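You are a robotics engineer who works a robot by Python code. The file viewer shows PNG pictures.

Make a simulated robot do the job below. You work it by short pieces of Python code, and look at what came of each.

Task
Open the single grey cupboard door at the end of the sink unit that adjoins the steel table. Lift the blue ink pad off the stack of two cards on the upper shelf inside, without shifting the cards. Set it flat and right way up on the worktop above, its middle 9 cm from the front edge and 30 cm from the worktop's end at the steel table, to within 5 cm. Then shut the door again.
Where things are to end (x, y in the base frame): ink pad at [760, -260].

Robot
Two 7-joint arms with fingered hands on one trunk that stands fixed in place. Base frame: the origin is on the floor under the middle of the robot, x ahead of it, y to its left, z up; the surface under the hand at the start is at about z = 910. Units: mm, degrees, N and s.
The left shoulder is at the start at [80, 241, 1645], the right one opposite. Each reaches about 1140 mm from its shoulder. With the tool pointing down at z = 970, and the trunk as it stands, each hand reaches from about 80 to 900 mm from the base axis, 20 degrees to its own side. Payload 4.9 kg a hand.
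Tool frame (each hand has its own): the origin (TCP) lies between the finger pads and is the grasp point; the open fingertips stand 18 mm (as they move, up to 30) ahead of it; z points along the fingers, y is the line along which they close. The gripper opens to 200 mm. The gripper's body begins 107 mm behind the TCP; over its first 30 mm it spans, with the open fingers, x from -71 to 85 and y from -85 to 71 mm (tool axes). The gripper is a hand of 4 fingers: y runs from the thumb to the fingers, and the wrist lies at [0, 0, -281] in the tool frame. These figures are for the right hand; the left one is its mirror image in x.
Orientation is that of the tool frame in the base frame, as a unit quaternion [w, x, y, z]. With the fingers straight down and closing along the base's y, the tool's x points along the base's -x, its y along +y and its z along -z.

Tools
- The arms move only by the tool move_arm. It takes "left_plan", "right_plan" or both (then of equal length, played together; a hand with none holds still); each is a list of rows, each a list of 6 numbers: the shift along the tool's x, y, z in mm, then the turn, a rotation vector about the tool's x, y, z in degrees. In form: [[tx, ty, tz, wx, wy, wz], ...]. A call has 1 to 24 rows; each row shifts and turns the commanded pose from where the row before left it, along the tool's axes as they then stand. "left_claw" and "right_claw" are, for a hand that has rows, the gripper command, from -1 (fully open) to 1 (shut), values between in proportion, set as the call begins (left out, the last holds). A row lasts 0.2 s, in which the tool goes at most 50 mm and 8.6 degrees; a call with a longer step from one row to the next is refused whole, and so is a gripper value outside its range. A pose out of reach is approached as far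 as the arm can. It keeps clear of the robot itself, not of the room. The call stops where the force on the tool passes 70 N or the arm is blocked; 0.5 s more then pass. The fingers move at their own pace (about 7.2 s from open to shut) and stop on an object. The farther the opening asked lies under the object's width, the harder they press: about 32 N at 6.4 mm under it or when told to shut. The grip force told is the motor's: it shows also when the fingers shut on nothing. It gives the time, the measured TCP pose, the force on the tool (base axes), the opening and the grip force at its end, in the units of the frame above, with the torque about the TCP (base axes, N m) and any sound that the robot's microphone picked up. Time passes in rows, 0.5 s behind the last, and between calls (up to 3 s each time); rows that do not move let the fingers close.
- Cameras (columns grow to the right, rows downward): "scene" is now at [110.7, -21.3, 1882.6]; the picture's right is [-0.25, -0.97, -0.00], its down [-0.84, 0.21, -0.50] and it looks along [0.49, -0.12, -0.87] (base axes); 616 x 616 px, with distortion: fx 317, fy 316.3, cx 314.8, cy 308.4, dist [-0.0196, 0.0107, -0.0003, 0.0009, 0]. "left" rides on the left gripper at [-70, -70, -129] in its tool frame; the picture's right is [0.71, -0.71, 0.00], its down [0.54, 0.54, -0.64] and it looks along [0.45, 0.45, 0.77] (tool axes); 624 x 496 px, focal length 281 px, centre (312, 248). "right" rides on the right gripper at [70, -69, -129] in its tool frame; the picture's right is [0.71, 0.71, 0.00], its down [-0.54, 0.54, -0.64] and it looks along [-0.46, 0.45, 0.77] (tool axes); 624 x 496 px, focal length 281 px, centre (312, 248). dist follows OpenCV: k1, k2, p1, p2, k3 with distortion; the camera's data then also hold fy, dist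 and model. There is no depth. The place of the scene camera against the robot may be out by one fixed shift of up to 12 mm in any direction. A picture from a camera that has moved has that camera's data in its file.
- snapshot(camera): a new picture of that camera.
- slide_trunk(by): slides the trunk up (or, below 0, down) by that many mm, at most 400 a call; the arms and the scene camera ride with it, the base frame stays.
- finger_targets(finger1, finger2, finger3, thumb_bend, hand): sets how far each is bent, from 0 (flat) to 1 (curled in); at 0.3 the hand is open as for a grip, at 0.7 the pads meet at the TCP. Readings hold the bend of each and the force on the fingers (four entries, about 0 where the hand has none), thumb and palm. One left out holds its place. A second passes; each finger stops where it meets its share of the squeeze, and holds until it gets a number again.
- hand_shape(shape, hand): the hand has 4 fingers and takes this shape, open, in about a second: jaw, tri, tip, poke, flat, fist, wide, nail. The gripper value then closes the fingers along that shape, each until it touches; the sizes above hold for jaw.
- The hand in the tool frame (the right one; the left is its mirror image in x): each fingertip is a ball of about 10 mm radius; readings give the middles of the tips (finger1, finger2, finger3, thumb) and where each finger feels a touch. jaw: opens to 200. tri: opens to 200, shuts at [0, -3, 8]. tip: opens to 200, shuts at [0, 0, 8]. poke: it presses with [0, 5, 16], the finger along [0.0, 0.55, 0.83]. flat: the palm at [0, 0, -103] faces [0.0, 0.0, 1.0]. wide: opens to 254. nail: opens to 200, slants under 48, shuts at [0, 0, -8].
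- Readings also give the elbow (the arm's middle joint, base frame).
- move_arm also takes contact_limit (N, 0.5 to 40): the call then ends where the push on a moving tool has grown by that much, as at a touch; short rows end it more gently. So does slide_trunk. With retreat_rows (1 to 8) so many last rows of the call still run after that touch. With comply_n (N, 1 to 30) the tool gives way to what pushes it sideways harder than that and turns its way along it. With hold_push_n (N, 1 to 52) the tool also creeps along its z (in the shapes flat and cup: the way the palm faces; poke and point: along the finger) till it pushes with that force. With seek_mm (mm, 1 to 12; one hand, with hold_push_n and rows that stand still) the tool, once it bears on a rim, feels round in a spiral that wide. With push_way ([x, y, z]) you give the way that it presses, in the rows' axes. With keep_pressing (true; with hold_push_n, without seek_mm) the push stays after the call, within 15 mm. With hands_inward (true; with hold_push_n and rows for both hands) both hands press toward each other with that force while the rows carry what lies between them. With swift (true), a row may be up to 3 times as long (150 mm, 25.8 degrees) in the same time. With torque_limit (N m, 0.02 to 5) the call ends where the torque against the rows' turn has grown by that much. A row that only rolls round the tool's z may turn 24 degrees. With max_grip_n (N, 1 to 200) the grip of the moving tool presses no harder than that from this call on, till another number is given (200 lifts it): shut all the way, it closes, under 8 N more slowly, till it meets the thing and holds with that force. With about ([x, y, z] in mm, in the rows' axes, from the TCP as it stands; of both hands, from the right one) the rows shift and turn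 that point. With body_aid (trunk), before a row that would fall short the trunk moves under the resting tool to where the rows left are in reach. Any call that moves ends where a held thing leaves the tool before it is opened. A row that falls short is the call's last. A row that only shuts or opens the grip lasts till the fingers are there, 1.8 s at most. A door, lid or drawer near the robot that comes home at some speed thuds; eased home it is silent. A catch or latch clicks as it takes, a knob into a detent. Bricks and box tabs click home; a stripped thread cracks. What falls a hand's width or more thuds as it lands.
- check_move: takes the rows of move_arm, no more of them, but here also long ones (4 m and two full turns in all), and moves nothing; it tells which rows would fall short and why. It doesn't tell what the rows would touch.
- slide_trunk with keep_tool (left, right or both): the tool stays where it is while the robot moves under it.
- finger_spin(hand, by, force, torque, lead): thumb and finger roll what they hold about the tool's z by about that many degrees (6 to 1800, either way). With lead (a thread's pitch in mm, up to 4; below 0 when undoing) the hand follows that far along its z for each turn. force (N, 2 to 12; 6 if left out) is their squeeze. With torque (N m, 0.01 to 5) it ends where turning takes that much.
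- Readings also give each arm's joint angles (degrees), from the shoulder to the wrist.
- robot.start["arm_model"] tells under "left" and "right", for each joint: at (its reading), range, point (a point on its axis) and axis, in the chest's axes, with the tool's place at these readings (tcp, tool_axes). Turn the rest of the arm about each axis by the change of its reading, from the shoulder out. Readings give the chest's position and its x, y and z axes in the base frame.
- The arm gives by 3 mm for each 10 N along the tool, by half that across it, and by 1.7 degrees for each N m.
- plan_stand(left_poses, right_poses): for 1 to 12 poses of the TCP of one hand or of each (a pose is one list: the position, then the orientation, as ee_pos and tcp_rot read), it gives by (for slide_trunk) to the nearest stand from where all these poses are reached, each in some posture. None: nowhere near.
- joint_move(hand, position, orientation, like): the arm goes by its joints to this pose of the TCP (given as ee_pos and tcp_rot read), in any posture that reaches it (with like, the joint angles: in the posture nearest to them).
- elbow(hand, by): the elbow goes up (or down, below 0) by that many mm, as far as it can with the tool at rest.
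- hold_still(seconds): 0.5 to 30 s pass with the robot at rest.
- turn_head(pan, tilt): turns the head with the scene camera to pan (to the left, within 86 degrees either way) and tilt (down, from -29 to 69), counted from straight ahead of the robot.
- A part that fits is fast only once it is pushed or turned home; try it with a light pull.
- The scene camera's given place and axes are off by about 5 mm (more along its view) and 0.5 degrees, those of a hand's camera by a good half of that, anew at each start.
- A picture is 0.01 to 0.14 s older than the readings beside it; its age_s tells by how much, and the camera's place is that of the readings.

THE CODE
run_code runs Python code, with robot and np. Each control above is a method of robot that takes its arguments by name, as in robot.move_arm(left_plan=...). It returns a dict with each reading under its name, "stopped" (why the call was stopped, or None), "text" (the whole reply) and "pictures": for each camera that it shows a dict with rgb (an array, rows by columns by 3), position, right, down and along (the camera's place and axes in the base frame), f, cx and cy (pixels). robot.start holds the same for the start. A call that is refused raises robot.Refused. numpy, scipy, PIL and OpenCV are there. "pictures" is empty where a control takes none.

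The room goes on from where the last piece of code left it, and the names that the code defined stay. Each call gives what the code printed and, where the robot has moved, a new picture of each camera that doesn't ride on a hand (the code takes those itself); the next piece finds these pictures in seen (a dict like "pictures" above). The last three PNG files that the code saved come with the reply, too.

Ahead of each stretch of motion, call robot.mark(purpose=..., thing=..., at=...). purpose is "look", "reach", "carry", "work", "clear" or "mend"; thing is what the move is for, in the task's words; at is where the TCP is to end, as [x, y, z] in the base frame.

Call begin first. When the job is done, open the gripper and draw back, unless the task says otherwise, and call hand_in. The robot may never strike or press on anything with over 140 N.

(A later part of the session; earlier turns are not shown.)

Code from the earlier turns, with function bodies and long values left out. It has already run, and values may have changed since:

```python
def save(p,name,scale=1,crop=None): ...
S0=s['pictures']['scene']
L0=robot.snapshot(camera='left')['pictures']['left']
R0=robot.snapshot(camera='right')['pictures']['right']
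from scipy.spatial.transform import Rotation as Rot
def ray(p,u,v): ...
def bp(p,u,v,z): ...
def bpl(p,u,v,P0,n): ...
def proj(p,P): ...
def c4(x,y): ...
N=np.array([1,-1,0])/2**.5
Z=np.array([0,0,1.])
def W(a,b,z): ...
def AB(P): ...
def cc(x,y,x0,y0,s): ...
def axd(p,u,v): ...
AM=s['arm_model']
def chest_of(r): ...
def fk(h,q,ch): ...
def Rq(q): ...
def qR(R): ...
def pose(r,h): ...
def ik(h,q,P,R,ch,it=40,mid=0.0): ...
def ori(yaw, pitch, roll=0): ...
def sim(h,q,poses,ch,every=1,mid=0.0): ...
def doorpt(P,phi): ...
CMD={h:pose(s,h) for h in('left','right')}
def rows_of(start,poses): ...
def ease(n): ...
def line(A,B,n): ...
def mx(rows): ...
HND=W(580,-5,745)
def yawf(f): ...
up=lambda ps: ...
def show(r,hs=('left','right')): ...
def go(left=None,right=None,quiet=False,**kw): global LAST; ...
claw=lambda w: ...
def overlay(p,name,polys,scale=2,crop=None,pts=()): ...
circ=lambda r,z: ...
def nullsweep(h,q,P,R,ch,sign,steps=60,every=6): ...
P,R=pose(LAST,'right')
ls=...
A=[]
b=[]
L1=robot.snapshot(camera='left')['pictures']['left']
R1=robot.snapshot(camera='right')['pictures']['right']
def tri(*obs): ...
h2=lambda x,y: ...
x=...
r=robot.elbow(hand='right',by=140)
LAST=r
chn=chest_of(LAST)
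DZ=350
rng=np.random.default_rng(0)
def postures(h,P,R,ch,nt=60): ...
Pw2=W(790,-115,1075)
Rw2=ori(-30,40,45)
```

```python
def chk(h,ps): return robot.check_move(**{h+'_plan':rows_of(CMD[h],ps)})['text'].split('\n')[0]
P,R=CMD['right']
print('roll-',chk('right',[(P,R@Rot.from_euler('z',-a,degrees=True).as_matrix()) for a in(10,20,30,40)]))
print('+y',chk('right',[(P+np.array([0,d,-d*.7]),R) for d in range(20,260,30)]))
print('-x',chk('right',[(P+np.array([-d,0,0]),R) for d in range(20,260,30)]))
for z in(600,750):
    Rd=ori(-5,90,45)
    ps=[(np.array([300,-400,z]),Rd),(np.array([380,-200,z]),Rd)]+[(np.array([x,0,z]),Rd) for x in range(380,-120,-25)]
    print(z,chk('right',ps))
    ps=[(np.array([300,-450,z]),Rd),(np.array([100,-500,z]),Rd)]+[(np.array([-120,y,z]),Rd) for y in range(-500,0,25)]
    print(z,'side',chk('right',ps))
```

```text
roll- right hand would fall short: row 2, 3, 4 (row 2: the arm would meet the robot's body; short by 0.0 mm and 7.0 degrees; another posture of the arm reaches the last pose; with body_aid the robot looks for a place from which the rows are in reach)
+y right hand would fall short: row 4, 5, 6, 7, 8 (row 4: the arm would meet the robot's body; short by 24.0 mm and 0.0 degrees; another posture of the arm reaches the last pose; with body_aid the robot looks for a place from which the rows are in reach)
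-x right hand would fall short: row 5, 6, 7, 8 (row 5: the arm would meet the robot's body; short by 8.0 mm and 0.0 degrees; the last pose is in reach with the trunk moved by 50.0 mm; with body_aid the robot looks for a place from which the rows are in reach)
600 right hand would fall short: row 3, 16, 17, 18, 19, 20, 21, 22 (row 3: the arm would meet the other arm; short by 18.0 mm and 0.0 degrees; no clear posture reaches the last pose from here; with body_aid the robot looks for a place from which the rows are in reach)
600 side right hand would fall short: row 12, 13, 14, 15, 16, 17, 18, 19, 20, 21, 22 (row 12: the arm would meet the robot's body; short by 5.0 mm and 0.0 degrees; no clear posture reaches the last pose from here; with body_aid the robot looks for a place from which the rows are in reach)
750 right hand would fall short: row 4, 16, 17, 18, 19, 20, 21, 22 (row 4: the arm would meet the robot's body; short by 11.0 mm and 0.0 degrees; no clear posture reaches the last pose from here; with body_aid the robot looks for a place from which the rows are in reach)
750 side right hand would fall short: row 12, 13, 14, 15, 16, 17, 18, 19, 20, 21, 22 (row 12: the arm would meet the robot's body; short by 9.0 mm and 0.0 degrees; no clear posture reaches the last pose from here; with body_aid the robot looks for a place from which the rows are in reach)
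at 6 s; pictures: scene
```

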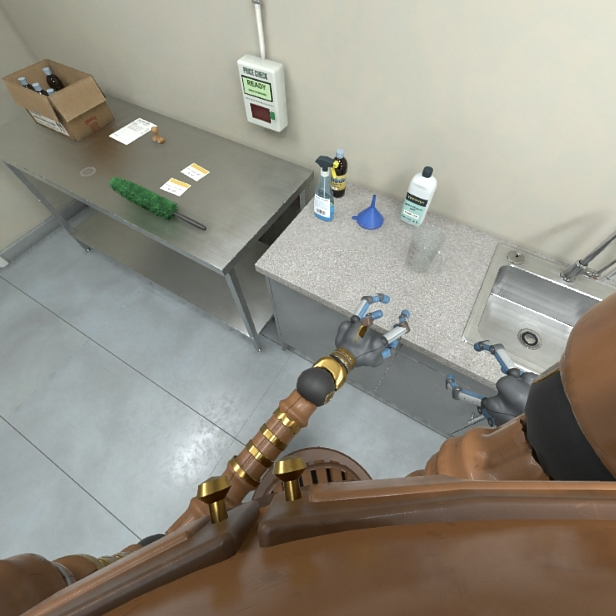

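```python
Rd=ori(-5,90,45)
for ang in(30,50):
    d=np.array([np.cos(np.radians(ang)),-np.sin(np.radians(ang)),0])
    ps=[(np.array([300,-450,600]),Rd)]+[(np.array([-220,0,600])+d*k,Rd) for k in range(440,200,-20)]
    print(ang,chk('right',ps))
Pw=W(870,-110,715);Rw=ori(-5,40,0)
PRs=line(CMD['right'],(Pw,Rw),12);print(mx(rows_of(CMD['right'],PRs)),chk('right',PRs))
print('roll',chk('right',PRs+[(Pw,Rw@Rot.from_euler('z',-a,degrees=True).as_matrix()) for a in range(10,121,10)]))
q=sim('right',LAST['right_joint angles'],PRs,chn,3)
qs=nullsweep('right',q,Pw,Rw,chn,-1,70,5)
```

```text
30 right hand would fall short: row 8, 9, 10, 11, 12, 13 (row 8: the arm would meet the robot's body; short by 6.0 mm and 0.0 degrees; no clear posture reaches the last pose from here; with body_aid the robot looks for a place from which the rows are in reach)
50 right hand would fall short: row 10, 11, 12, 13 (row 10: the arm would meet the robot's body; short by 17.0 mm and 0.0 degrees; no clear posture reaches the last pose from here; with body_aid the robot looks for a place from which the rows are in reach)
(np.float64(42.96801135728766), np.float64(0.5000000000000047)) right hand would fall short: row 4, 5, 6, 7, 8, 9, 10, 11, 12 (row 4: the arm would meet the robot's body; short by 12.0 mm and 0.0 degrees; another posture of the arm reaches the last pose; with body_aid the robot looks for a place from which the rows are in reach)
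roll right hand would fall short: row 4, 5, 6, 7, 8, 9, 10, 11, 12, 13, 14, 15, 16, 17, 18, 19, 20, 21, 22, 23, 24 (row 4: the arm would meet the robot's body; short by 12.0 mm and 0.0 degrees; another posture of the arm reaches the last pose; with body_aid the robot looks for a place from which the rows are in reach)
0 q [  72.  -33.   16.  138.   53.  -93. -160.] e0.000 tcp [ 812. -129. 1126.] elb [ 685. -601. 1250.] r44 wr [ 940. -282. 1324.] r452 fore r44
3 q [  65.  -33.   19.  121.   56.  -79. -170.] e0.000 tcp [ 828. -124. 1012.] elb [ 712. -610. 1250.] r62 wr [ 959. -280. 1206.] r465 fore r62
6 q [  14.  -42.   33.   98.   78.  -41. -172.] e0.000 tcp [ 846. -118.  885.] elb [ 927. -629. 1288.] r273 wr [ 980. -278. 1073.] r481 fore r273
9 q [  15.  -27.   40.   69.   90.  -46. -172.] e0.487 tcp [ 864. -112.  758.] elb [ 880. -543. 1232.] r243 wr [1001. -275.  940.] r497 fore r243
11 q [  13.  -19.   49.   56.   90.  -51. -172.] e0.672 tcp [ 870. -110.  715.] elb [ 862. -494. 1215.] r249 wr [1008. -275.  895.] r503 fore r249
0 [  11.  -20.   49.   56.   92.  -50. -211.] elb [ -55. -246. 1217.] AB [ 866. -496. 1217.]
5 [   3.  -24.   48.   56.  102.  -44. -211.] elb [ -79. -264. 1225.] AB [ 896. -500. 1225.]
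10 [  -5.  -27.   45.   56.  113.  -40. -214.] elb [ -98. -285. 1234.] AB [ 925. -499. 1234.]
15 [ -12.  -30.   42.   56.  124.  -35. -217.] elb [-112. -308. 1244.] AB [ 950. -492. 1244.]
20 [ -17.  -33.   39.   56.  136.  -32. -222.] elb [-121. -330. 1252.] AB [ 972. -483. 1252.]
25 [ -23.  -35.   36.   56.  148.  -30. -228.] elb [-126. -351. 1260.] AB [ 990. -472. 1260.]
30 [ -27.  -37.   34.   56.  160.  -28. -235.] elb [-127. -370. 1267.] AB [1005. -459. 1267.]
35 [ -31.  -38.   31.   56.  172.  -27. -242.] elb [-126. -389. 1273.] AB [1018. -445. 1273.]
40 [ -36.  -40.   28.   56.  184.  -27. -249.] elb [-123. -407. 1279.] AB [1028. -430. 1279.]
45 [ -40.  -41.   25.   56.  197.  -28. -256.] elb [-118. -424. 1285.] AB [1037. -414. 1285.]
50 [ -44.  -43.   22.   56.  209.  -29. -262.] elb [-110. -442. 1291.] AB [1044. -396. 1291.]
55 [ -49.  -44.   19.   56.  221.  -31. -269.] elb [ -99. -461. 1296.] AB [1049. -375. 1296.]
60 [ -54.  -45.   15.   56.  233.  -34. -274.] elb [ -83. -479. 1301.] AB [1051. -351. 1301.]
65 [ -60.  -46.   10.   56.  244.  -38. -278.] elb [ -63. -497. 1305.] AB [1050. -324. 1305.]
at 6 s; pictures: scene
```

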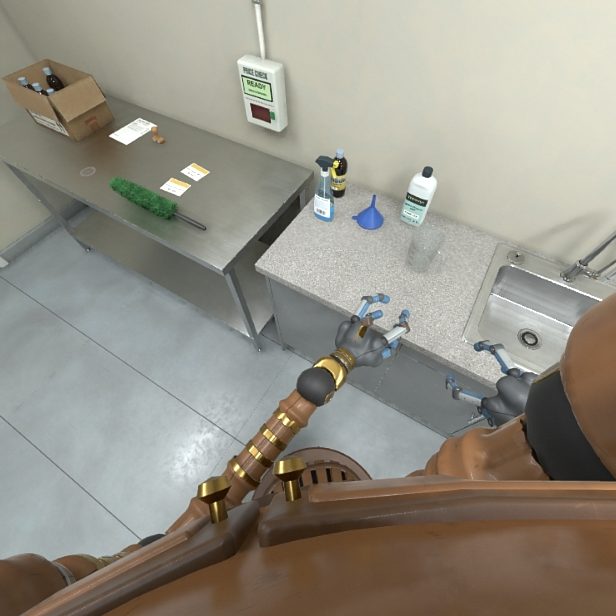

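```python
ch1=(chn[0]-400*Z,chn[1])
for (a,b,z,yw,pt,rl) in [(900,-150,670,-5,60,45),(930,-190,650,-5,72,45)]:
    Pw=W(a,b,z);Rw=ori(yw,pt,rl)
    PRs=line(CMD['right'],(Pw,Rw),13);print('\n',(a,b,z,yw,pt,rl),mx(rows_of(CMD['right'],PRs)),chk('right',PRs))
    print('roll',chk('right',PRs+[(Pw,Rw@Rot.from_euler('z',-a,degrees=True).as_matrix()) for a in range(15,151,15)]))
    q=sim('right',LAST['right_joint angles'],PRs,chn,6)
    qs=nullsweep('right',q,Pw,Rw,chn,-1,60,6)
    els=[fk('right',x,chn)[2][3] for x in qs]
    i=int(np.argmin([abs(e[1]+380) for e in els]));q=qs[i];print('pick',i,q)
    for dz in range(50,401,50): q=sim('right',q,[(Pw,Rw)],(chn[0]-dz*Z,chn[1]),1 if dz%200==0 else 0)
    pre=(W(380,-80,690),ori(-35,45,45))
    q=sim('right',q,line((Pw,Rw),pre,12)+line(pre,(W(330,130,640),ori(-35,45,45)),6),ch1,3)
```

```text
(900, -150, 670, -5, 60, 45) (np.float64(43.541563690283844), np.float64(4.300971011611155)) every row is in reach
roll right hand would fall short: row 17, 18, 19, 20, 21, 22 (row 17: joint 7 at its end (1 is at the shoulder); short by 2.0 mm and 15.0 degrees; another posture of the arm reaches the last pose; with body_aid the robot looks for a place from which the rows are in reach)
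0 q [  72.  -33.   16.  138.   52.  -93. -159.] e0.000 tcp [ 813. -131. 1126.] elb [ 683. -600. 1250.] r43 wr [ 939. -282. 1326.] r451 fore r43
6 q [  72.  -28.   14.  106.   44.  -74. -156.] e0.000 tcp [ 859. -141.  884.] elb [ 697. -569. 1233.] r76 wr [ 962. -274. 1108.] r471 fore r76
12 q [  75.  -10.   18.   62.   40.  -58. -156.] e0.000 tcp [ 900. -150.  670.] elb [ 759. -449. 1199.] r210 wr [ 990. -258.  913.] r503 fore r210
0 [  73.  -11.   19.   62.   40.  -57. -156.] elb [  51. -203. 1200.] AB [ 761. -451. 1200.]
6 [  58.  -12.   28.   62.   44.  -55. -153.] elb [  31. -204. 1201.] AB [ 776. -465. 1201.]
12 [  43.  -14.   36.   62.   49.  -52. -149.] elb [   6. -207. 1204.] AB [ 796. -480. 1204.]
18 [  29.  -17.   41.   62.   54.  -48. -145.] elb [ -25. -216. 1209.] AB [ 824. -496. 1209.]
24 [  15.  -21.   44.   62.   61.  -42. -140.] elb [ -59. -234. 1218.] AB [ 861. -507. 1218.]
30 [   2.  -26.   43.   62.   69.  -36. -135.] elb [ -93. -262. 1230.] AB [ 904. -511. 1230.]
36 [ -10.  -31.   40.   62.   78.  -28. -131.] elb [-118. -300. 1245.] AB [ 949. -502. 1245.]
42 [ -20.  -35.   36.   62.   89.  -20. -129.] elb [-133. -342. 1262.] AB [ 989. -483. 1262.]
48 [ -29.  -39.   32.   62.  102.  -13. -131.] elb [-136. -381. 1275.] AB [1018. -458. 1275.]
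54 [ -34.  -41.   29.   62.  116.   -9. -138.] elb [-133. -406. 1284.] AB [1034. -438. 1284.]
pick 48 [ -28.6  -38.8   32.1   61.9  101.8  -13.4 -130.8]
0 q [ -50.  -66.   16.  105.  151.   16. -146.] e0.309 tcp [ 900. -150.  670.] elb [1160. -359. 1228.] r575 wr [ 930. -263.  896.] r460 fore r460
0 q [ -34.  -66.   36.  144.  154.   -4. -132.] e1.798 tcp [ 900. -150.  670.] elb [1163. -457. 1033.] r538 wr [ 825. -228.  961.] r438 fore r430
0 q [ -39.  -66.   34.  147.  156.    3. -131.] e1.777 tcp [ 883. -148.  671.] elb [1165. -426. 1032.] r551 wr [ 799. -241.  966.] r416 fore r413
3 q [ -53.  -66.   23.  142.  164.   52. -156.] e0.377 tcp [ 744. -129.  676.] elb [1158. -340. 1029.] r582 wr [ 766. -276.  909.] r372 fore r372
6 q [ -62.  -49.   28.  137.  164.   78. -155.] e0.001 tcp [ 588. -108.  682.] elb [1064. -298.  925.] r529 wr [ 651. -273.  900.] r358 fore r357
9 q [ -70.  -21.   37.  123.  153.   89. -160.] e0.000 tcp [432. -87. 688.] elb [ 879. -329.  818.] r377 wr [ 474. -276.  892.] r398 fore r329
12 q [ -74.  -11.   45.  115.  148.   87. -163.] e0.000 tcp [376. -62. 686.] elb [ 805. -354.  802.] r316 wr [ 410. -258.  884.] r445 fore r305
15 q [ -31.    5.   24.   98.  148.   68. -172.] e0.152 tcp [342.  77. 652.] elb [ 701. -373.  804.] r262 wr [ 377. -118.  851.] r582 fore r262
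17 q [  35.   13.  -48.   89.  155.   69. -172.] e0.001 tcp [330. 130. 640.] elb [ 716. -285.  818.] r351 wr [364. -65. 838.] r635 fore r351

 (930, -190, 650, -5, 72, 45) (np.float64(46.1850392577475), np.float64(4.737750813257015)) every row is in reach
roll every row is in reach
0 q [  72.  -33.   16.  139.   52.  -93. -159.] e0.000 tcp [ 814. -132. 1125.] elb [ 683. -601. 1250.] r42 wr [ 938. -283. 1326.] r450 fore r42
6 q [  73.  -29.   14.  107.   37.  -73. -154.] e0.000 tcp [ 875. -163.  873.] elb [ 691. -574. 1237.] r68 wr [ 956. -279. 1115.] r464 fore r68
12 q [  77.  -11.   16.   63.   26.  -55. -148.] e0.000 tcp [ 930. -190.  650.] elb [ 754. -453. 1200.] r205 wr [ 986. -256.  917.] r501 fore r205
0 [  74.  -11.   17.   63.   26.  -54. -147.] elb [  51. -197. 1200.] AB [ 757. -455. 1200.]
6 [  60.  -12.   26.   63.   29.  -53. -143.] elb [  30. -198. 1202.] AB [ 772. -470. 1202.]
12 [  45.  -14.   34.   63.   33.  -50. -138.] elb [   4. -202. 1205.] AB [ 793. -485. 1205.]
18 [  30.  -17.   39.   63.   38.  -47. -133.] elb [ -27. -211. 1210.] AB [ 822. -500. 1210.]
24 [  16.  -22.   42.   63.   43.  -43. -125.] elb [ -62. -230. 1219.] AB [ 860. -512. 1219.]
30 [   3.  -26.   42.   63.   48.  -38. -117.] elb [ -96. -260. 1231.] AB [ 905. -515. 1231.]
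36 [  -9.  -31.   39.   63.   53.  -31. -108.] elb [-122. -299. 1247.] AB [ 951. -505. 1247.]
42 [-20. -36.  35.  63.  57. -24. -98.] elb [-136. -344. 1264.] AB [ 993. -484. 1264.]
48 [-30. -40.  31.  63.  58. -18. -86.] elb [-138. -389. 1280.] AB [1026. -453. 1280.]
54 [-38. -43.  26.  63.  55. -12. -72.] elb [-130. -426. 1293.] AB [1047. -422. 1293.]
pick 47 [-28.7 -39.3  31.5  63.3  58.5 -18.7 -88.1]
0 q [-13. -56.  32. 105.  41. -41. -71.] e0.000 tcp [ 930. -190.  650.] elb [1080. -574. 1166.] r430 wr [ 986. -257.  917.] r500 fore r425
0 q [ -2. -63.  44. 133.  47. -64. -71.] e0.000 tcp [ 930. -190.  650.] elb [1073. -649. 1019.] r420 wr [ 986. -257.  917.] r501 fore r406
0 q [  1. -60.  42. 134.  44. -66. -71.] e0.000 tcp [ 912. -186.  651.] elb [1049. -656.  997.] r397 wr [ 968. -258.  917.] r488 fore r383
3 q [ 10. -49.  22. 141.  20. -68. -56.] e0.000 tcp [ 765. -157.  662.] elb [ 963. -656.  925.] r310 wr [ 823. -266.  914.] r402 fore r283
6 q [ 18. -37.  -7. 138. -12. -68. -35.] e0.000 tcp [ 600. -124.  674.] elb [ 873. -622.  865.] r220 wr [ 653. -273.  906.] r358 fore r191
9 q [ 24. -20. -34. 124. -37. -73.  -8.] e0.000 tcp [435. -91. 686.] elb [ 793. -531.  815.] r172 wr [ 475. -276.  893.] r397 fore r165
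12 q [ 25. -10. -41. 115. -40. -76.   3.] e0.000 tcp [376. -62. 686.] elb [ 761. -463.  801.] r199 wr [ 410. -258.  884.] r445 fore r199
15 q [ 28.   6. -40.  98. -30. -71.   4.] e0.000 tcp [342.  77. 652.] elb [ 722. -343.  805.] r296 wr [ 377. -118.  851.] r582 fore r296
17 q [ 28.  12. -39.  89. -26. -68.   6.] e0.000 tcp [330. 130. 640.] elb [ 708. -297.  816.] r338 wr [364. -66. 838.] r635 fore r338
at 6 s; pictures: scene
```

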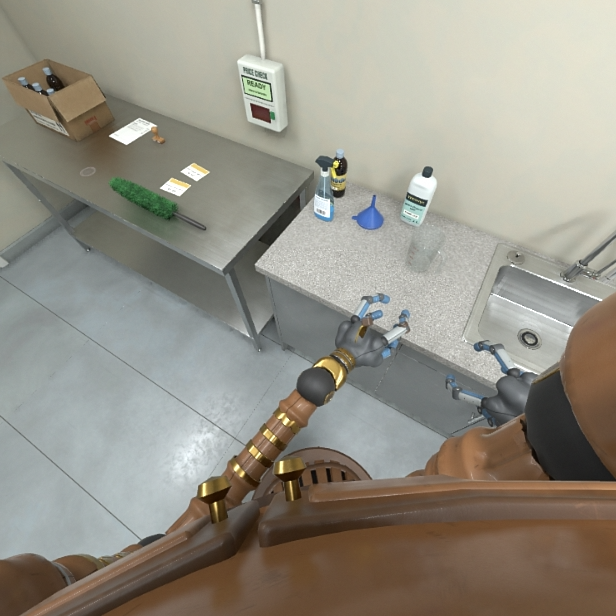

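```python
Pw=W(930,-190,650);Rw=ori(-5,72,45)
robot.mark(purpose='reach',thing='blue ink pad (right hand down beside the cupboard, clear of the door)',at=[float(x) for x in Pw])
r=go(right=line(CMD['right'],(Pw,Rw),13))
r=robot.elbow(hand='right',by=72);LAST=r;show(r,['right'])
```

```text
t 8.7 stopped None chest [1.5, -1.6, 1645.2]
right P [ 111.8 -508.   650.5] AB [ 933.5 -192.5  650.5] dP [-4.2 -0.7  0.5] dR [ 0.1 -0.1  0.1] F [0.0, 0.0, -0.3] T [-0.02, 0.02, 0.04] w 119.2 g 0.2
   q [80.0, -11.1, 14.8, 63.7, 25.7, -55.7, -149.7] elbAB [ 748.7 -447.6 1199.7] bend [0.46, 0.46, 0.46, 0.46] ff [0.0, 0.0, 0.0, 0.0, 0.0, 0.0] tips [[69.0, 0.6, 7.9], [0.5, 69.2, 8.5], [-68.8, 0.3, 8.5], [-0.2, -69.8, 8.1]]
{"right joints allow a turn about the tool's z of": [320.0, -20.0]}
t 13.4 stopped None chest [-0.8, -3.9, 1645.8]
right P [ 110.6 -508.2  650.8] AB [ 934.5 -193.2  650.8] dP [-5.4 -0.9  0.8] dR [ 0.1  0.1 -0.1] F [0.0, -0.4, 0.2] T [0.0, -0.02, 0.02] w 119.2 g 0.2
   q [-19.1, -36.6, 34.9, 63.9, 58.3, -24.3, -99.3] elbAB [ 990.9 -488.7 1266.7] bend [0.46, 0.46, 0.46, 0.46] ff [0.0, 0.0, 0.1, 0.0, 0.1, 0.0] tips [[69.0, 0.6, 7.9], [0.5, 69.2, 8.5], [-68.8, 0.3, 8.5], [-0.2, -69.8, 8.1]]
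at 13 s; pictures: scene
```

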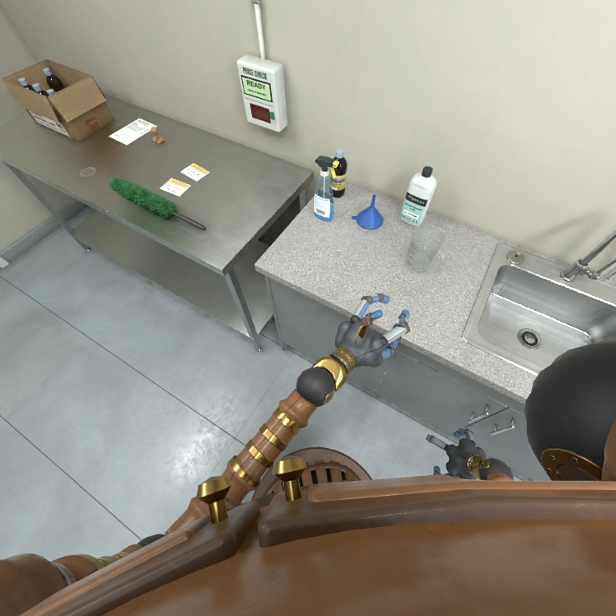

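```python
HND=W(578.5,3,742)
robot.mark(purpose='reach',thing='handle of the grey cupboard door',at=[float(x) for x in HND])
r=robot.slide_trunk(by=-400,keep_tool='right');LAST=r
CMD['left']=(CMD['left'][0]-400*Z,CMD['left'][1]);show(r)
L2=robot.snapshot(camera='left')['pictures']['left'];R2=robot.snapshot(camera='right')['pictures']['right']
bar=[W(578.4,4,z) for z in(652,817)]
overlay(L2,'l2.png',[(bar,(255,0,0))]);overlay(R2,'r2.png',[(bar,(255,0,0))])
```

```text
t 19.9 stopped None chest [-0.5, -1.0, 1245.5]
left P [ 438.7 -307.6  763.1] AB [ 560.7 -103.   763.1] dP [-3.5 -0.5  0.7] dR [-0.1 -0.1 -0. ] F [0.1, -0.5, 0.2] T [0.02, 0.02, -0.01] w 64.8 g 0.1
   q [-54.9, -10.1, -0.7, 107.6, 8.0, -17.5, 126.8] elbAB [ 418.4 -785.1  799.5] bend [0.57, 0.57, 0.57, 0.57] ff [0.0, 0.0, 0.1, 0.0, 0.0, 0.0] tips [[-41.4, 0.4, 8.1], [-0.1, 41.6, 8.0], [42.3, 0.3, 7.6], [0.7, -41.9, 7.1]]
right P [ 111.1 -507.1  651.4] AB [ 933.4 -193.6  651.4] dP [-4.9  0.2  1.4] dR [ 0.1 -0.  -0.1] F [0.0, -0.3, -0.8] T [0.0, 0.0, -0.02] w 119.2 g 0.0
   q [-3.1, -66.1, 43.2, 132.9, 47.8, -61.3, -70.6] elbAB [1081.1 -648.6 1037.5] bend [0.46, 0.46, 0.46, 0.46] ff [0.0, 0.0, 0.0, 0.1, 0.0, 0.0] tips [[69.0, 0.6, 7.9], [0.5, 69.2, 8.5], [-68.8, 0.3, 8.5], [-0.2, -69.8, 8.1]]
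at 20 s; pictures: scene, l2.png, r2.png
```

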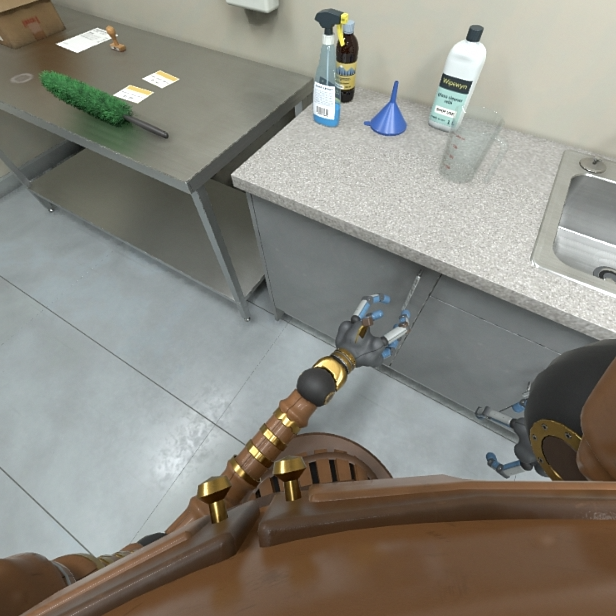

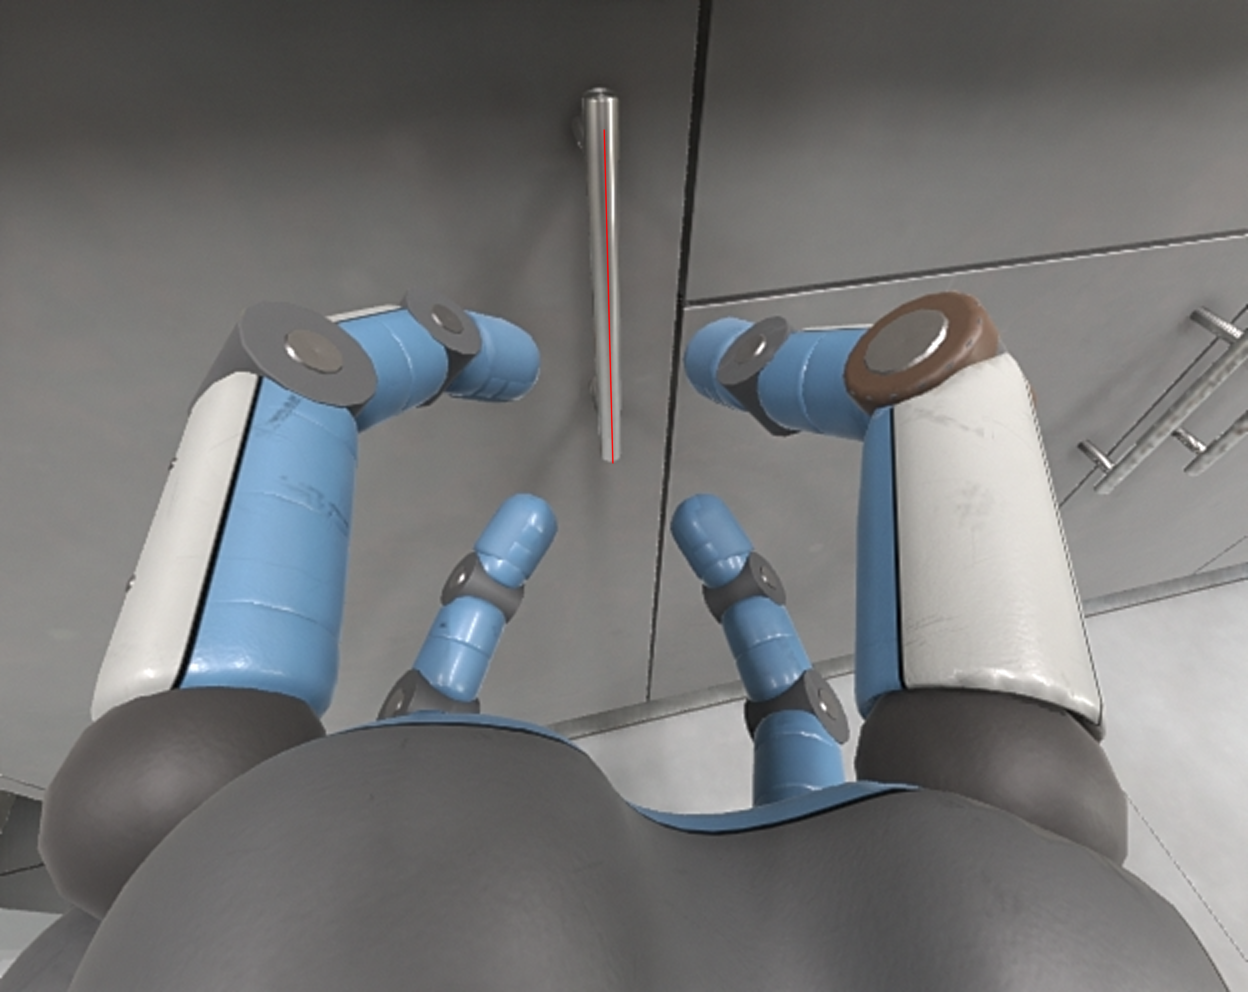

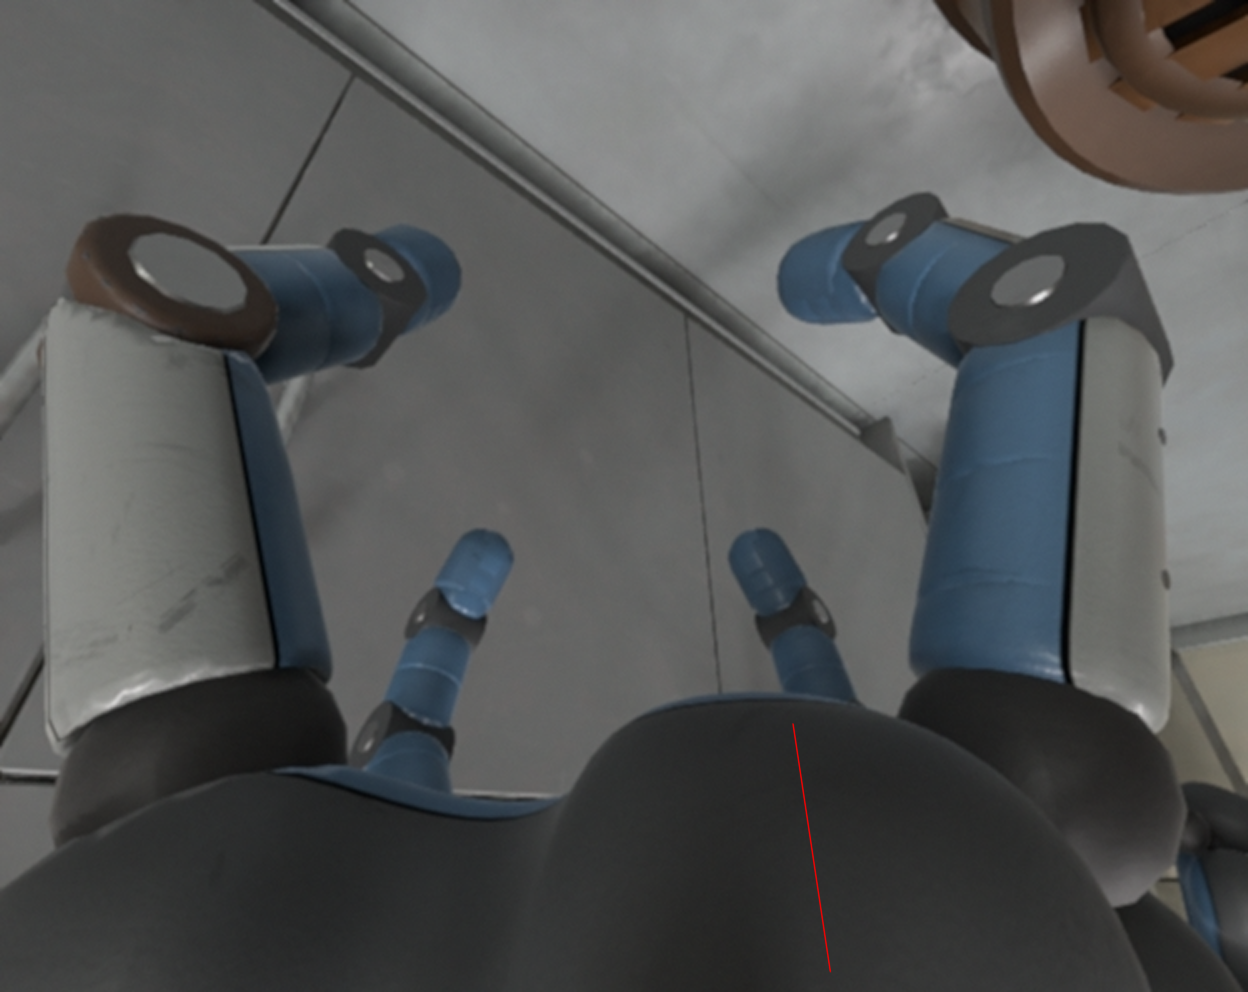

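```python
S2=seen['scene']
def tipcirc(p,r,h):
    P,R=pose(r,h);out=[]
    for t in r[h+'_fingertips']:
        c=P+R@np.array(t);d=c-p['position'];d/=np.linalg.norm(d);e1=np.cross(d,p['down']);e1/=np.linalg.norm(e1);e2=np.cross(d,e1)
        out.append(([c+10*(np.cos(a)*e1+np.sin(a)*e2) for a in np.linspace(0,2*np.pi,30)],(255,255,0)))
        print(h,t,(proj(p,c)+.5)*2-.5)
    return out
overlay(L2,'l2.png',tipcirc(L2,LAST,'left'),5,(200,130,420,310))
overlay(R2,'r2.png',tipcirc(R2,LAST,'right'),4,(160,90,460,330))
overlay(S2,'s2.png',[(bar,(255,0,0))],8,(370,240,470,350))
rL2=LAST
```

```text
left [-41.4, 0.4, 8.1] [514.2 365.7]
left [-0.1, 41.6, 8.0] [536.6 525.1]
left [42.3, 0.3, 7.6] [713.2 527.3]
left [0.7, -41.9, 7.1] [737.3 366.6]
right [69.0, 0.6, 7.9] [826.5 298.9]
right [0.5, 69.2, 8.5] [762.9 568.5]
right [-68.8, 0.3, 8.5] [488.3 568.9]
right [-0.2, -69.8, 8.1] [421.5 294.7]
at 20 s; pictures: l2.png, r2.png, s2.png
```

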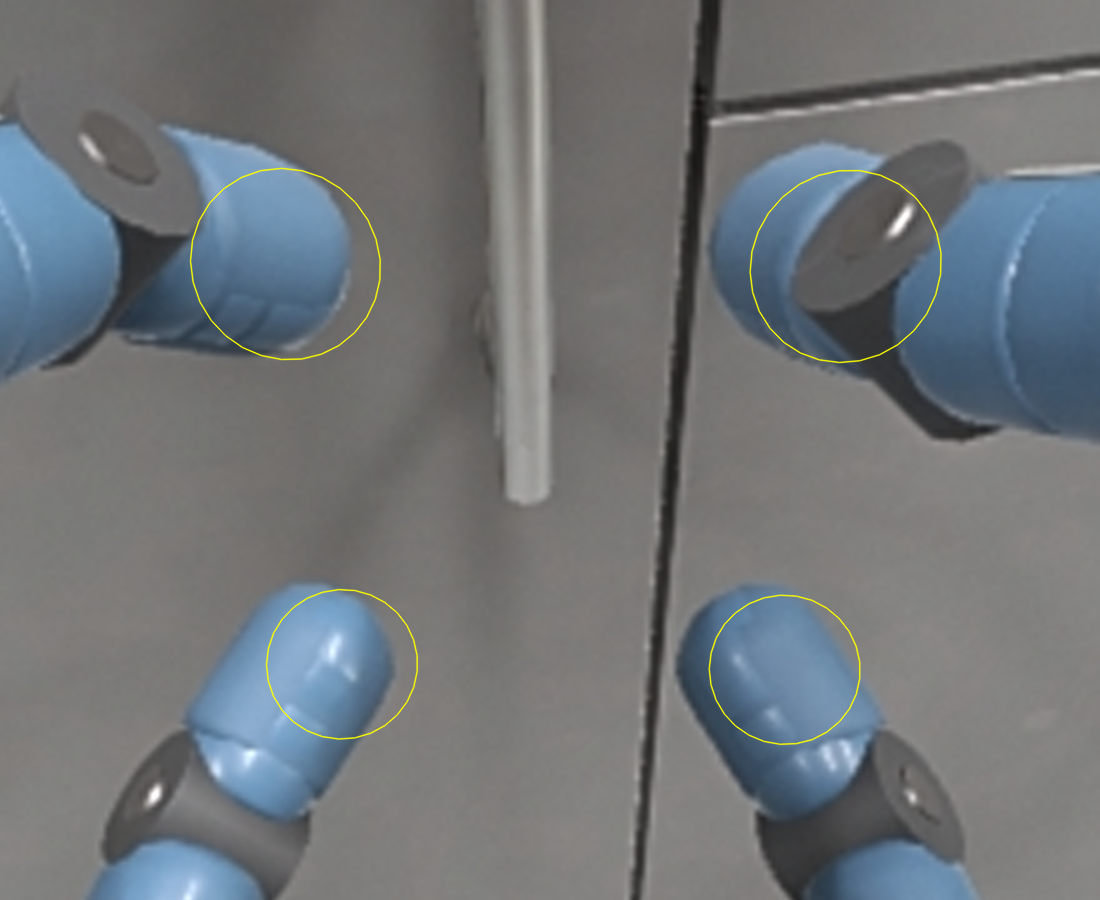

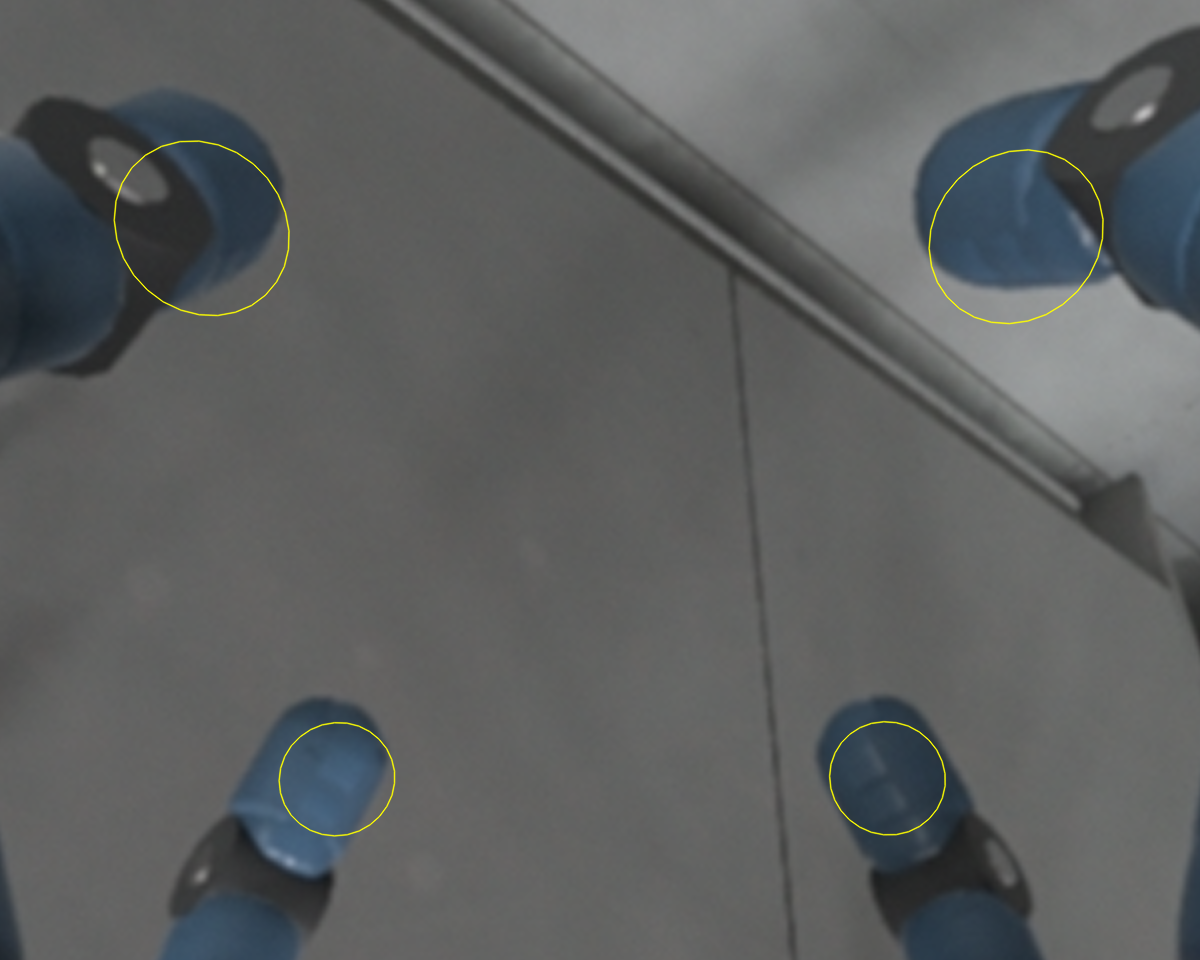

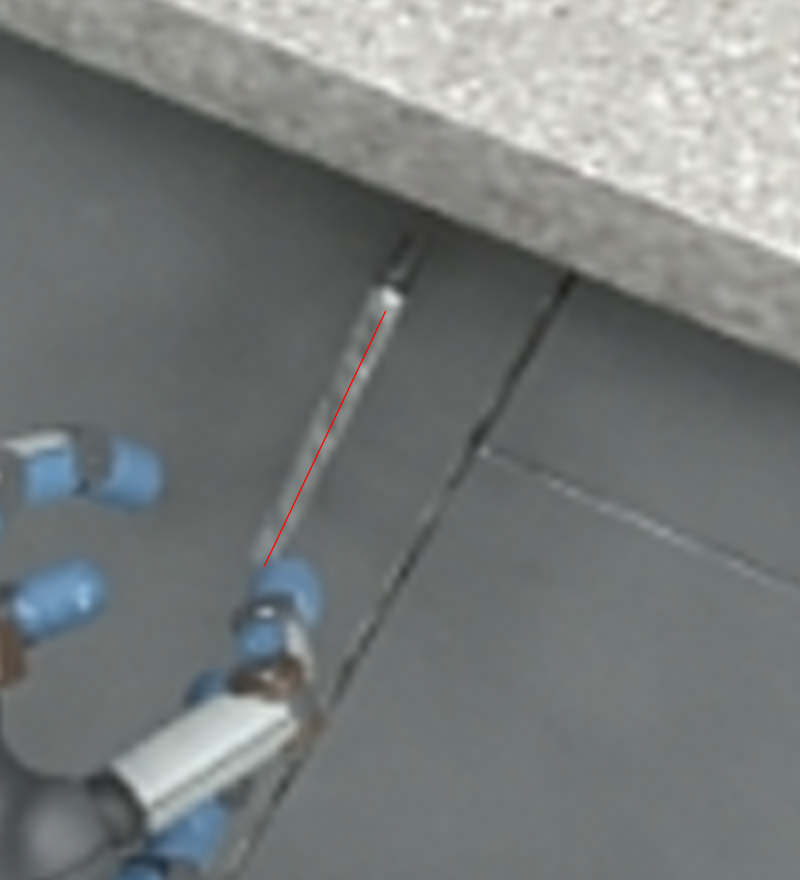

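```python
from scipy.optimize import least_squares
def corr(p,x):
    M=np.array([p['right'],p['down'],p['along']]).T;q=dict(p);q['position']=p['position']+M@x[:3]
    M2=M@Rot.from_rotvec(np.radians(x[3:])).as_matrix();q['right'],q['down'],q['along']=M2.T;return q
def tipsW(r,h): P,R=pose(r,h);return [P+R@np.array(t) for t in r[h+'_fingertips']]
tobs={'left':[(L2,c,proj(L2,c)+np.array(d)) for c,d in zip(tipsW(rL2,'left'),[(-6.8,-2.7),(-5.3,-1.2),(-6.2,-2),(-7.5,-4)])],
      'right':[(R2,c,proj(R2,c)+np.array(d)) for c,d in zip(tipsW(rL2,'right'),[(-2.8,-10.5),(-2.8,-6),(-2.6,-6),(-2.5,-12)])]}
feat={'top':[('left',L1,h2(618,646)),('left',L2,h2(600,94)),('right',R1,h2(735,217)),('scene',S0,cc(381,238,350,320,10)),('scene',S2,cc(390,298,370,240,8))],
'bot':[('left',L1,h2(619,707)),('left',L2,h2(611,455)),('right',R1,h2(813,88)),('scene',S0,cc(301,402,350,320,10))],
'junction':[('left',L1,h2(655,643)),('left',L2,h2(681,305)),('right',R1,h2(746,68)),('scene',S0,cc(482,322,350,320,10)),('scene',S2,cc(476,445,370,240,8))],
'doorbot':[('left',L1,h2(642,781)),('left',L2,h2(648,702)),('right',R2,h2(686,314))],
'corner':[('right',R1,h2(725,516)),('scene',S0,c4(100,298)),('scene',S2,(231.5,174.5))],
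'postbot':[('left',L1,h2(614,676)),('left',L2,h2(600,390)),('right',R1,h2(767,97))]}
names=list(feat);cams=['left','right','scene']
def res(x):
    cx={c:x[6*i:6*i+6] for i,c in enumerate(cams)};o=[]
    for c,sg in zip(cams,(3,3,6)): o+=list(cx[c][:3]/sg)+list(cx[c][3:]/(sg/10))
    for h in tobs:
        for p,c,uv in tobs[h]: o+=list((proj(corr(p,cx[h]),c)-uv)/1.2)
    for i,nm in enumerate(names):
        for c,p,uv in feat[nm]: o+=list((proj(corr(p,cx[c]),x[18+3*i:21+3*i])-np.array(uv))/.8)
    return o
x0=np.r_[np.zeros(18),np.concatenate([tri(*[(p,uv) for c,p,uv in feat[nm]])[0] for nm in names])]
so=least_squares(res,x0);CAL={c:so.x[6*i:6*i+6] for i,c in enumerate(cams)};print(so.cost,CAL)
for i,nm in enumerate(names): print(nm,AB(so.x[18+3*i:21+3*i]))
save(S2,'s2.png',6,(215,160,335,335))
```

```text
16.552490613121535 {'left': array([ 3.5,  0.9,  0.3, -0.2,  0.1,  0.1]), 'right': array([ 0.7,  4.9,  0.6, -0. ,  0.3, -0. ]), 'scene': array([ 0.7,  5.6,  4.6,  0.2,  0.1, -0. ])}
top [580.1  -3.9 827.2]
bot [580.5  -0.6 660.4]
junction [628.8  39.  720. ]
doorbot [627.8  37.3 147.2]
corner [  1.9   0.4 904.7]
postbot [581.3  31.6 680.3]
at 20 s; pictures: s2.png
```

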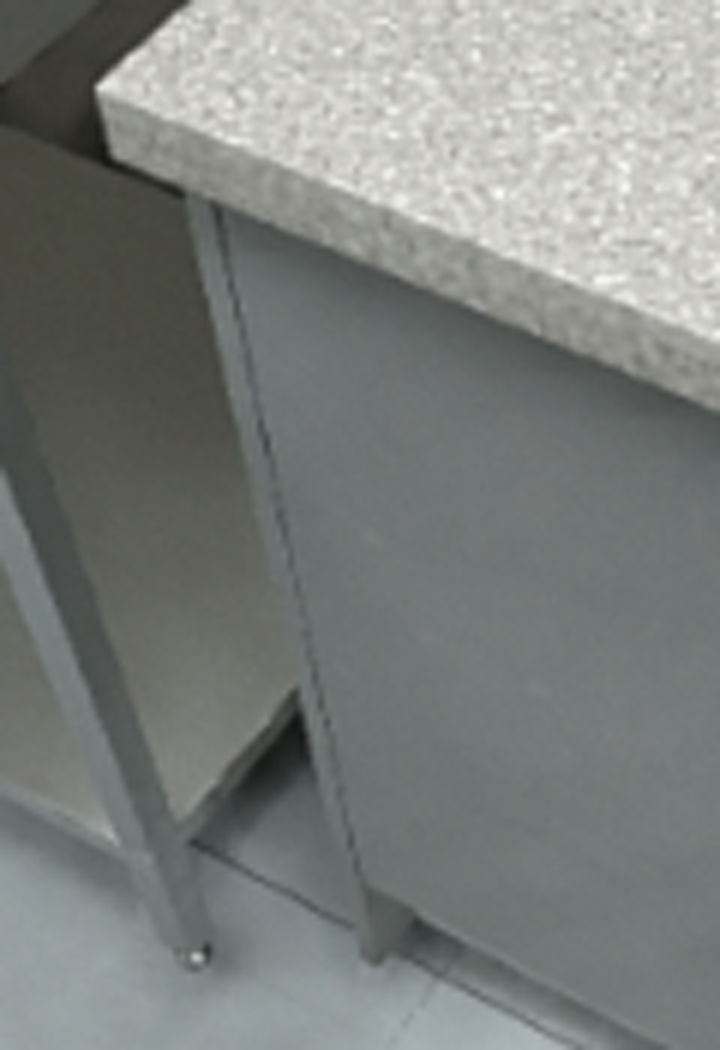

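```python
S2c=corr(S2,CAL['scene'])
for pt in[(220,215),(290,545),(364,882)]: print(AB(bpl(S2c,*cc(*pt,215,160,6),W(0,35,0),N)))
HND=W(580.3,-2,745)
Rg=CMD['left'][1];off=pose(LAST,'left')[0]-CMD['left'][0]
Pg=HND-3.5*Rg[:,2]
r=go(left=line(CMD['left'],(Pg-off,Rg),7),left_claw=claw(54))
L3=robot.snapshot(camera='left')['pictures']['left']
bar=[W(580.3,-2,z) for z in(660,827)]
overlay(corr(L3,CAL['left']),'l3.png',[(bar,(255,0,0))])
if not r['stopped'] and np.linalg.norm(pose(r,'left')[0]-Pg)<3 and np.linalg.norm(r['left_contact_force'])<3:
    r=go(left=[CMD['left']],left_claw=1,max_grip_n=30)
    L4=robot.snapshot(camera='left')['pictures']['left'];save(L4,'l4.png',2)
```

```text
[ 26.5  35.  818.5]
[ 26.6  35.  564.3]
[ 29.3  35.  154.5]
t 21.9 stopped None chest [0.3, -1.4, 1245.5]
left P [ 494.6 -388.7  745.1] AB [578.5  -6.2 745.1] dP [-3.3  0.8  0.2] dR [-0.1 -0.1 -0. ] F [0.9, 0.0, -0.3] T [0.01, 0.0, 0.0] w 54.2 g 0.1
   q [-54.0, 2.6, -1.8, 92.1, 8.7, -14.7, 126.3] elbAB [ 438.6 -685.5  801.2] bend [0.6, 0.59, 0.59, 0.59] ff [0.1, 0.1, 0.0, 0.0, 0.0, 0.1] tips [[-36.2, -0.3, 7.7], [0.2, 37.1, 7.4], [37.8, 0.2, 8.1], [0.3, -36.2, 7.9]]
{"left joints allow a turn about the tool's z of": [360.0, -50.0]}
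t 24.2 stopped None chest [0.5, -1.8, 1245.5]
left P [ 496.2 -389.7  744.1] AB [578.1  -4.3 744.1] dP [-1.7 -0.2 -0.8] dR [-0.1 -0.1 -0. ] F [1.1, -3.3, -1.1] T [-0.03, -0.03, 0.01] w 15.9 g 0.1
   q [-54.0, 2.7, -1.8, 91.9, 8.8, -14.5, 126.2] elbAB [ 437.8 -682.4  801.4] bend [0.72, 0.72, 0.72, 0.67] ff [0.0, 0.0, 0.0, 0.1, 0.0, 0.2] tips [[-7.9, 0.5, 3.8], [4.5, 7.8, 3.2], [9.3, -0.9, 4.5], [-0.2, -11.0, 3.9]]
{'left_mean force': [0.09, -0.65, 0.0], 'right_mean force': [0.03, -0.09, -0.02], "left joints allow a turn about the tool's z of": [360.0, -50.0]}
at 24 s; pictures: scene, l3.png, l4.png
```

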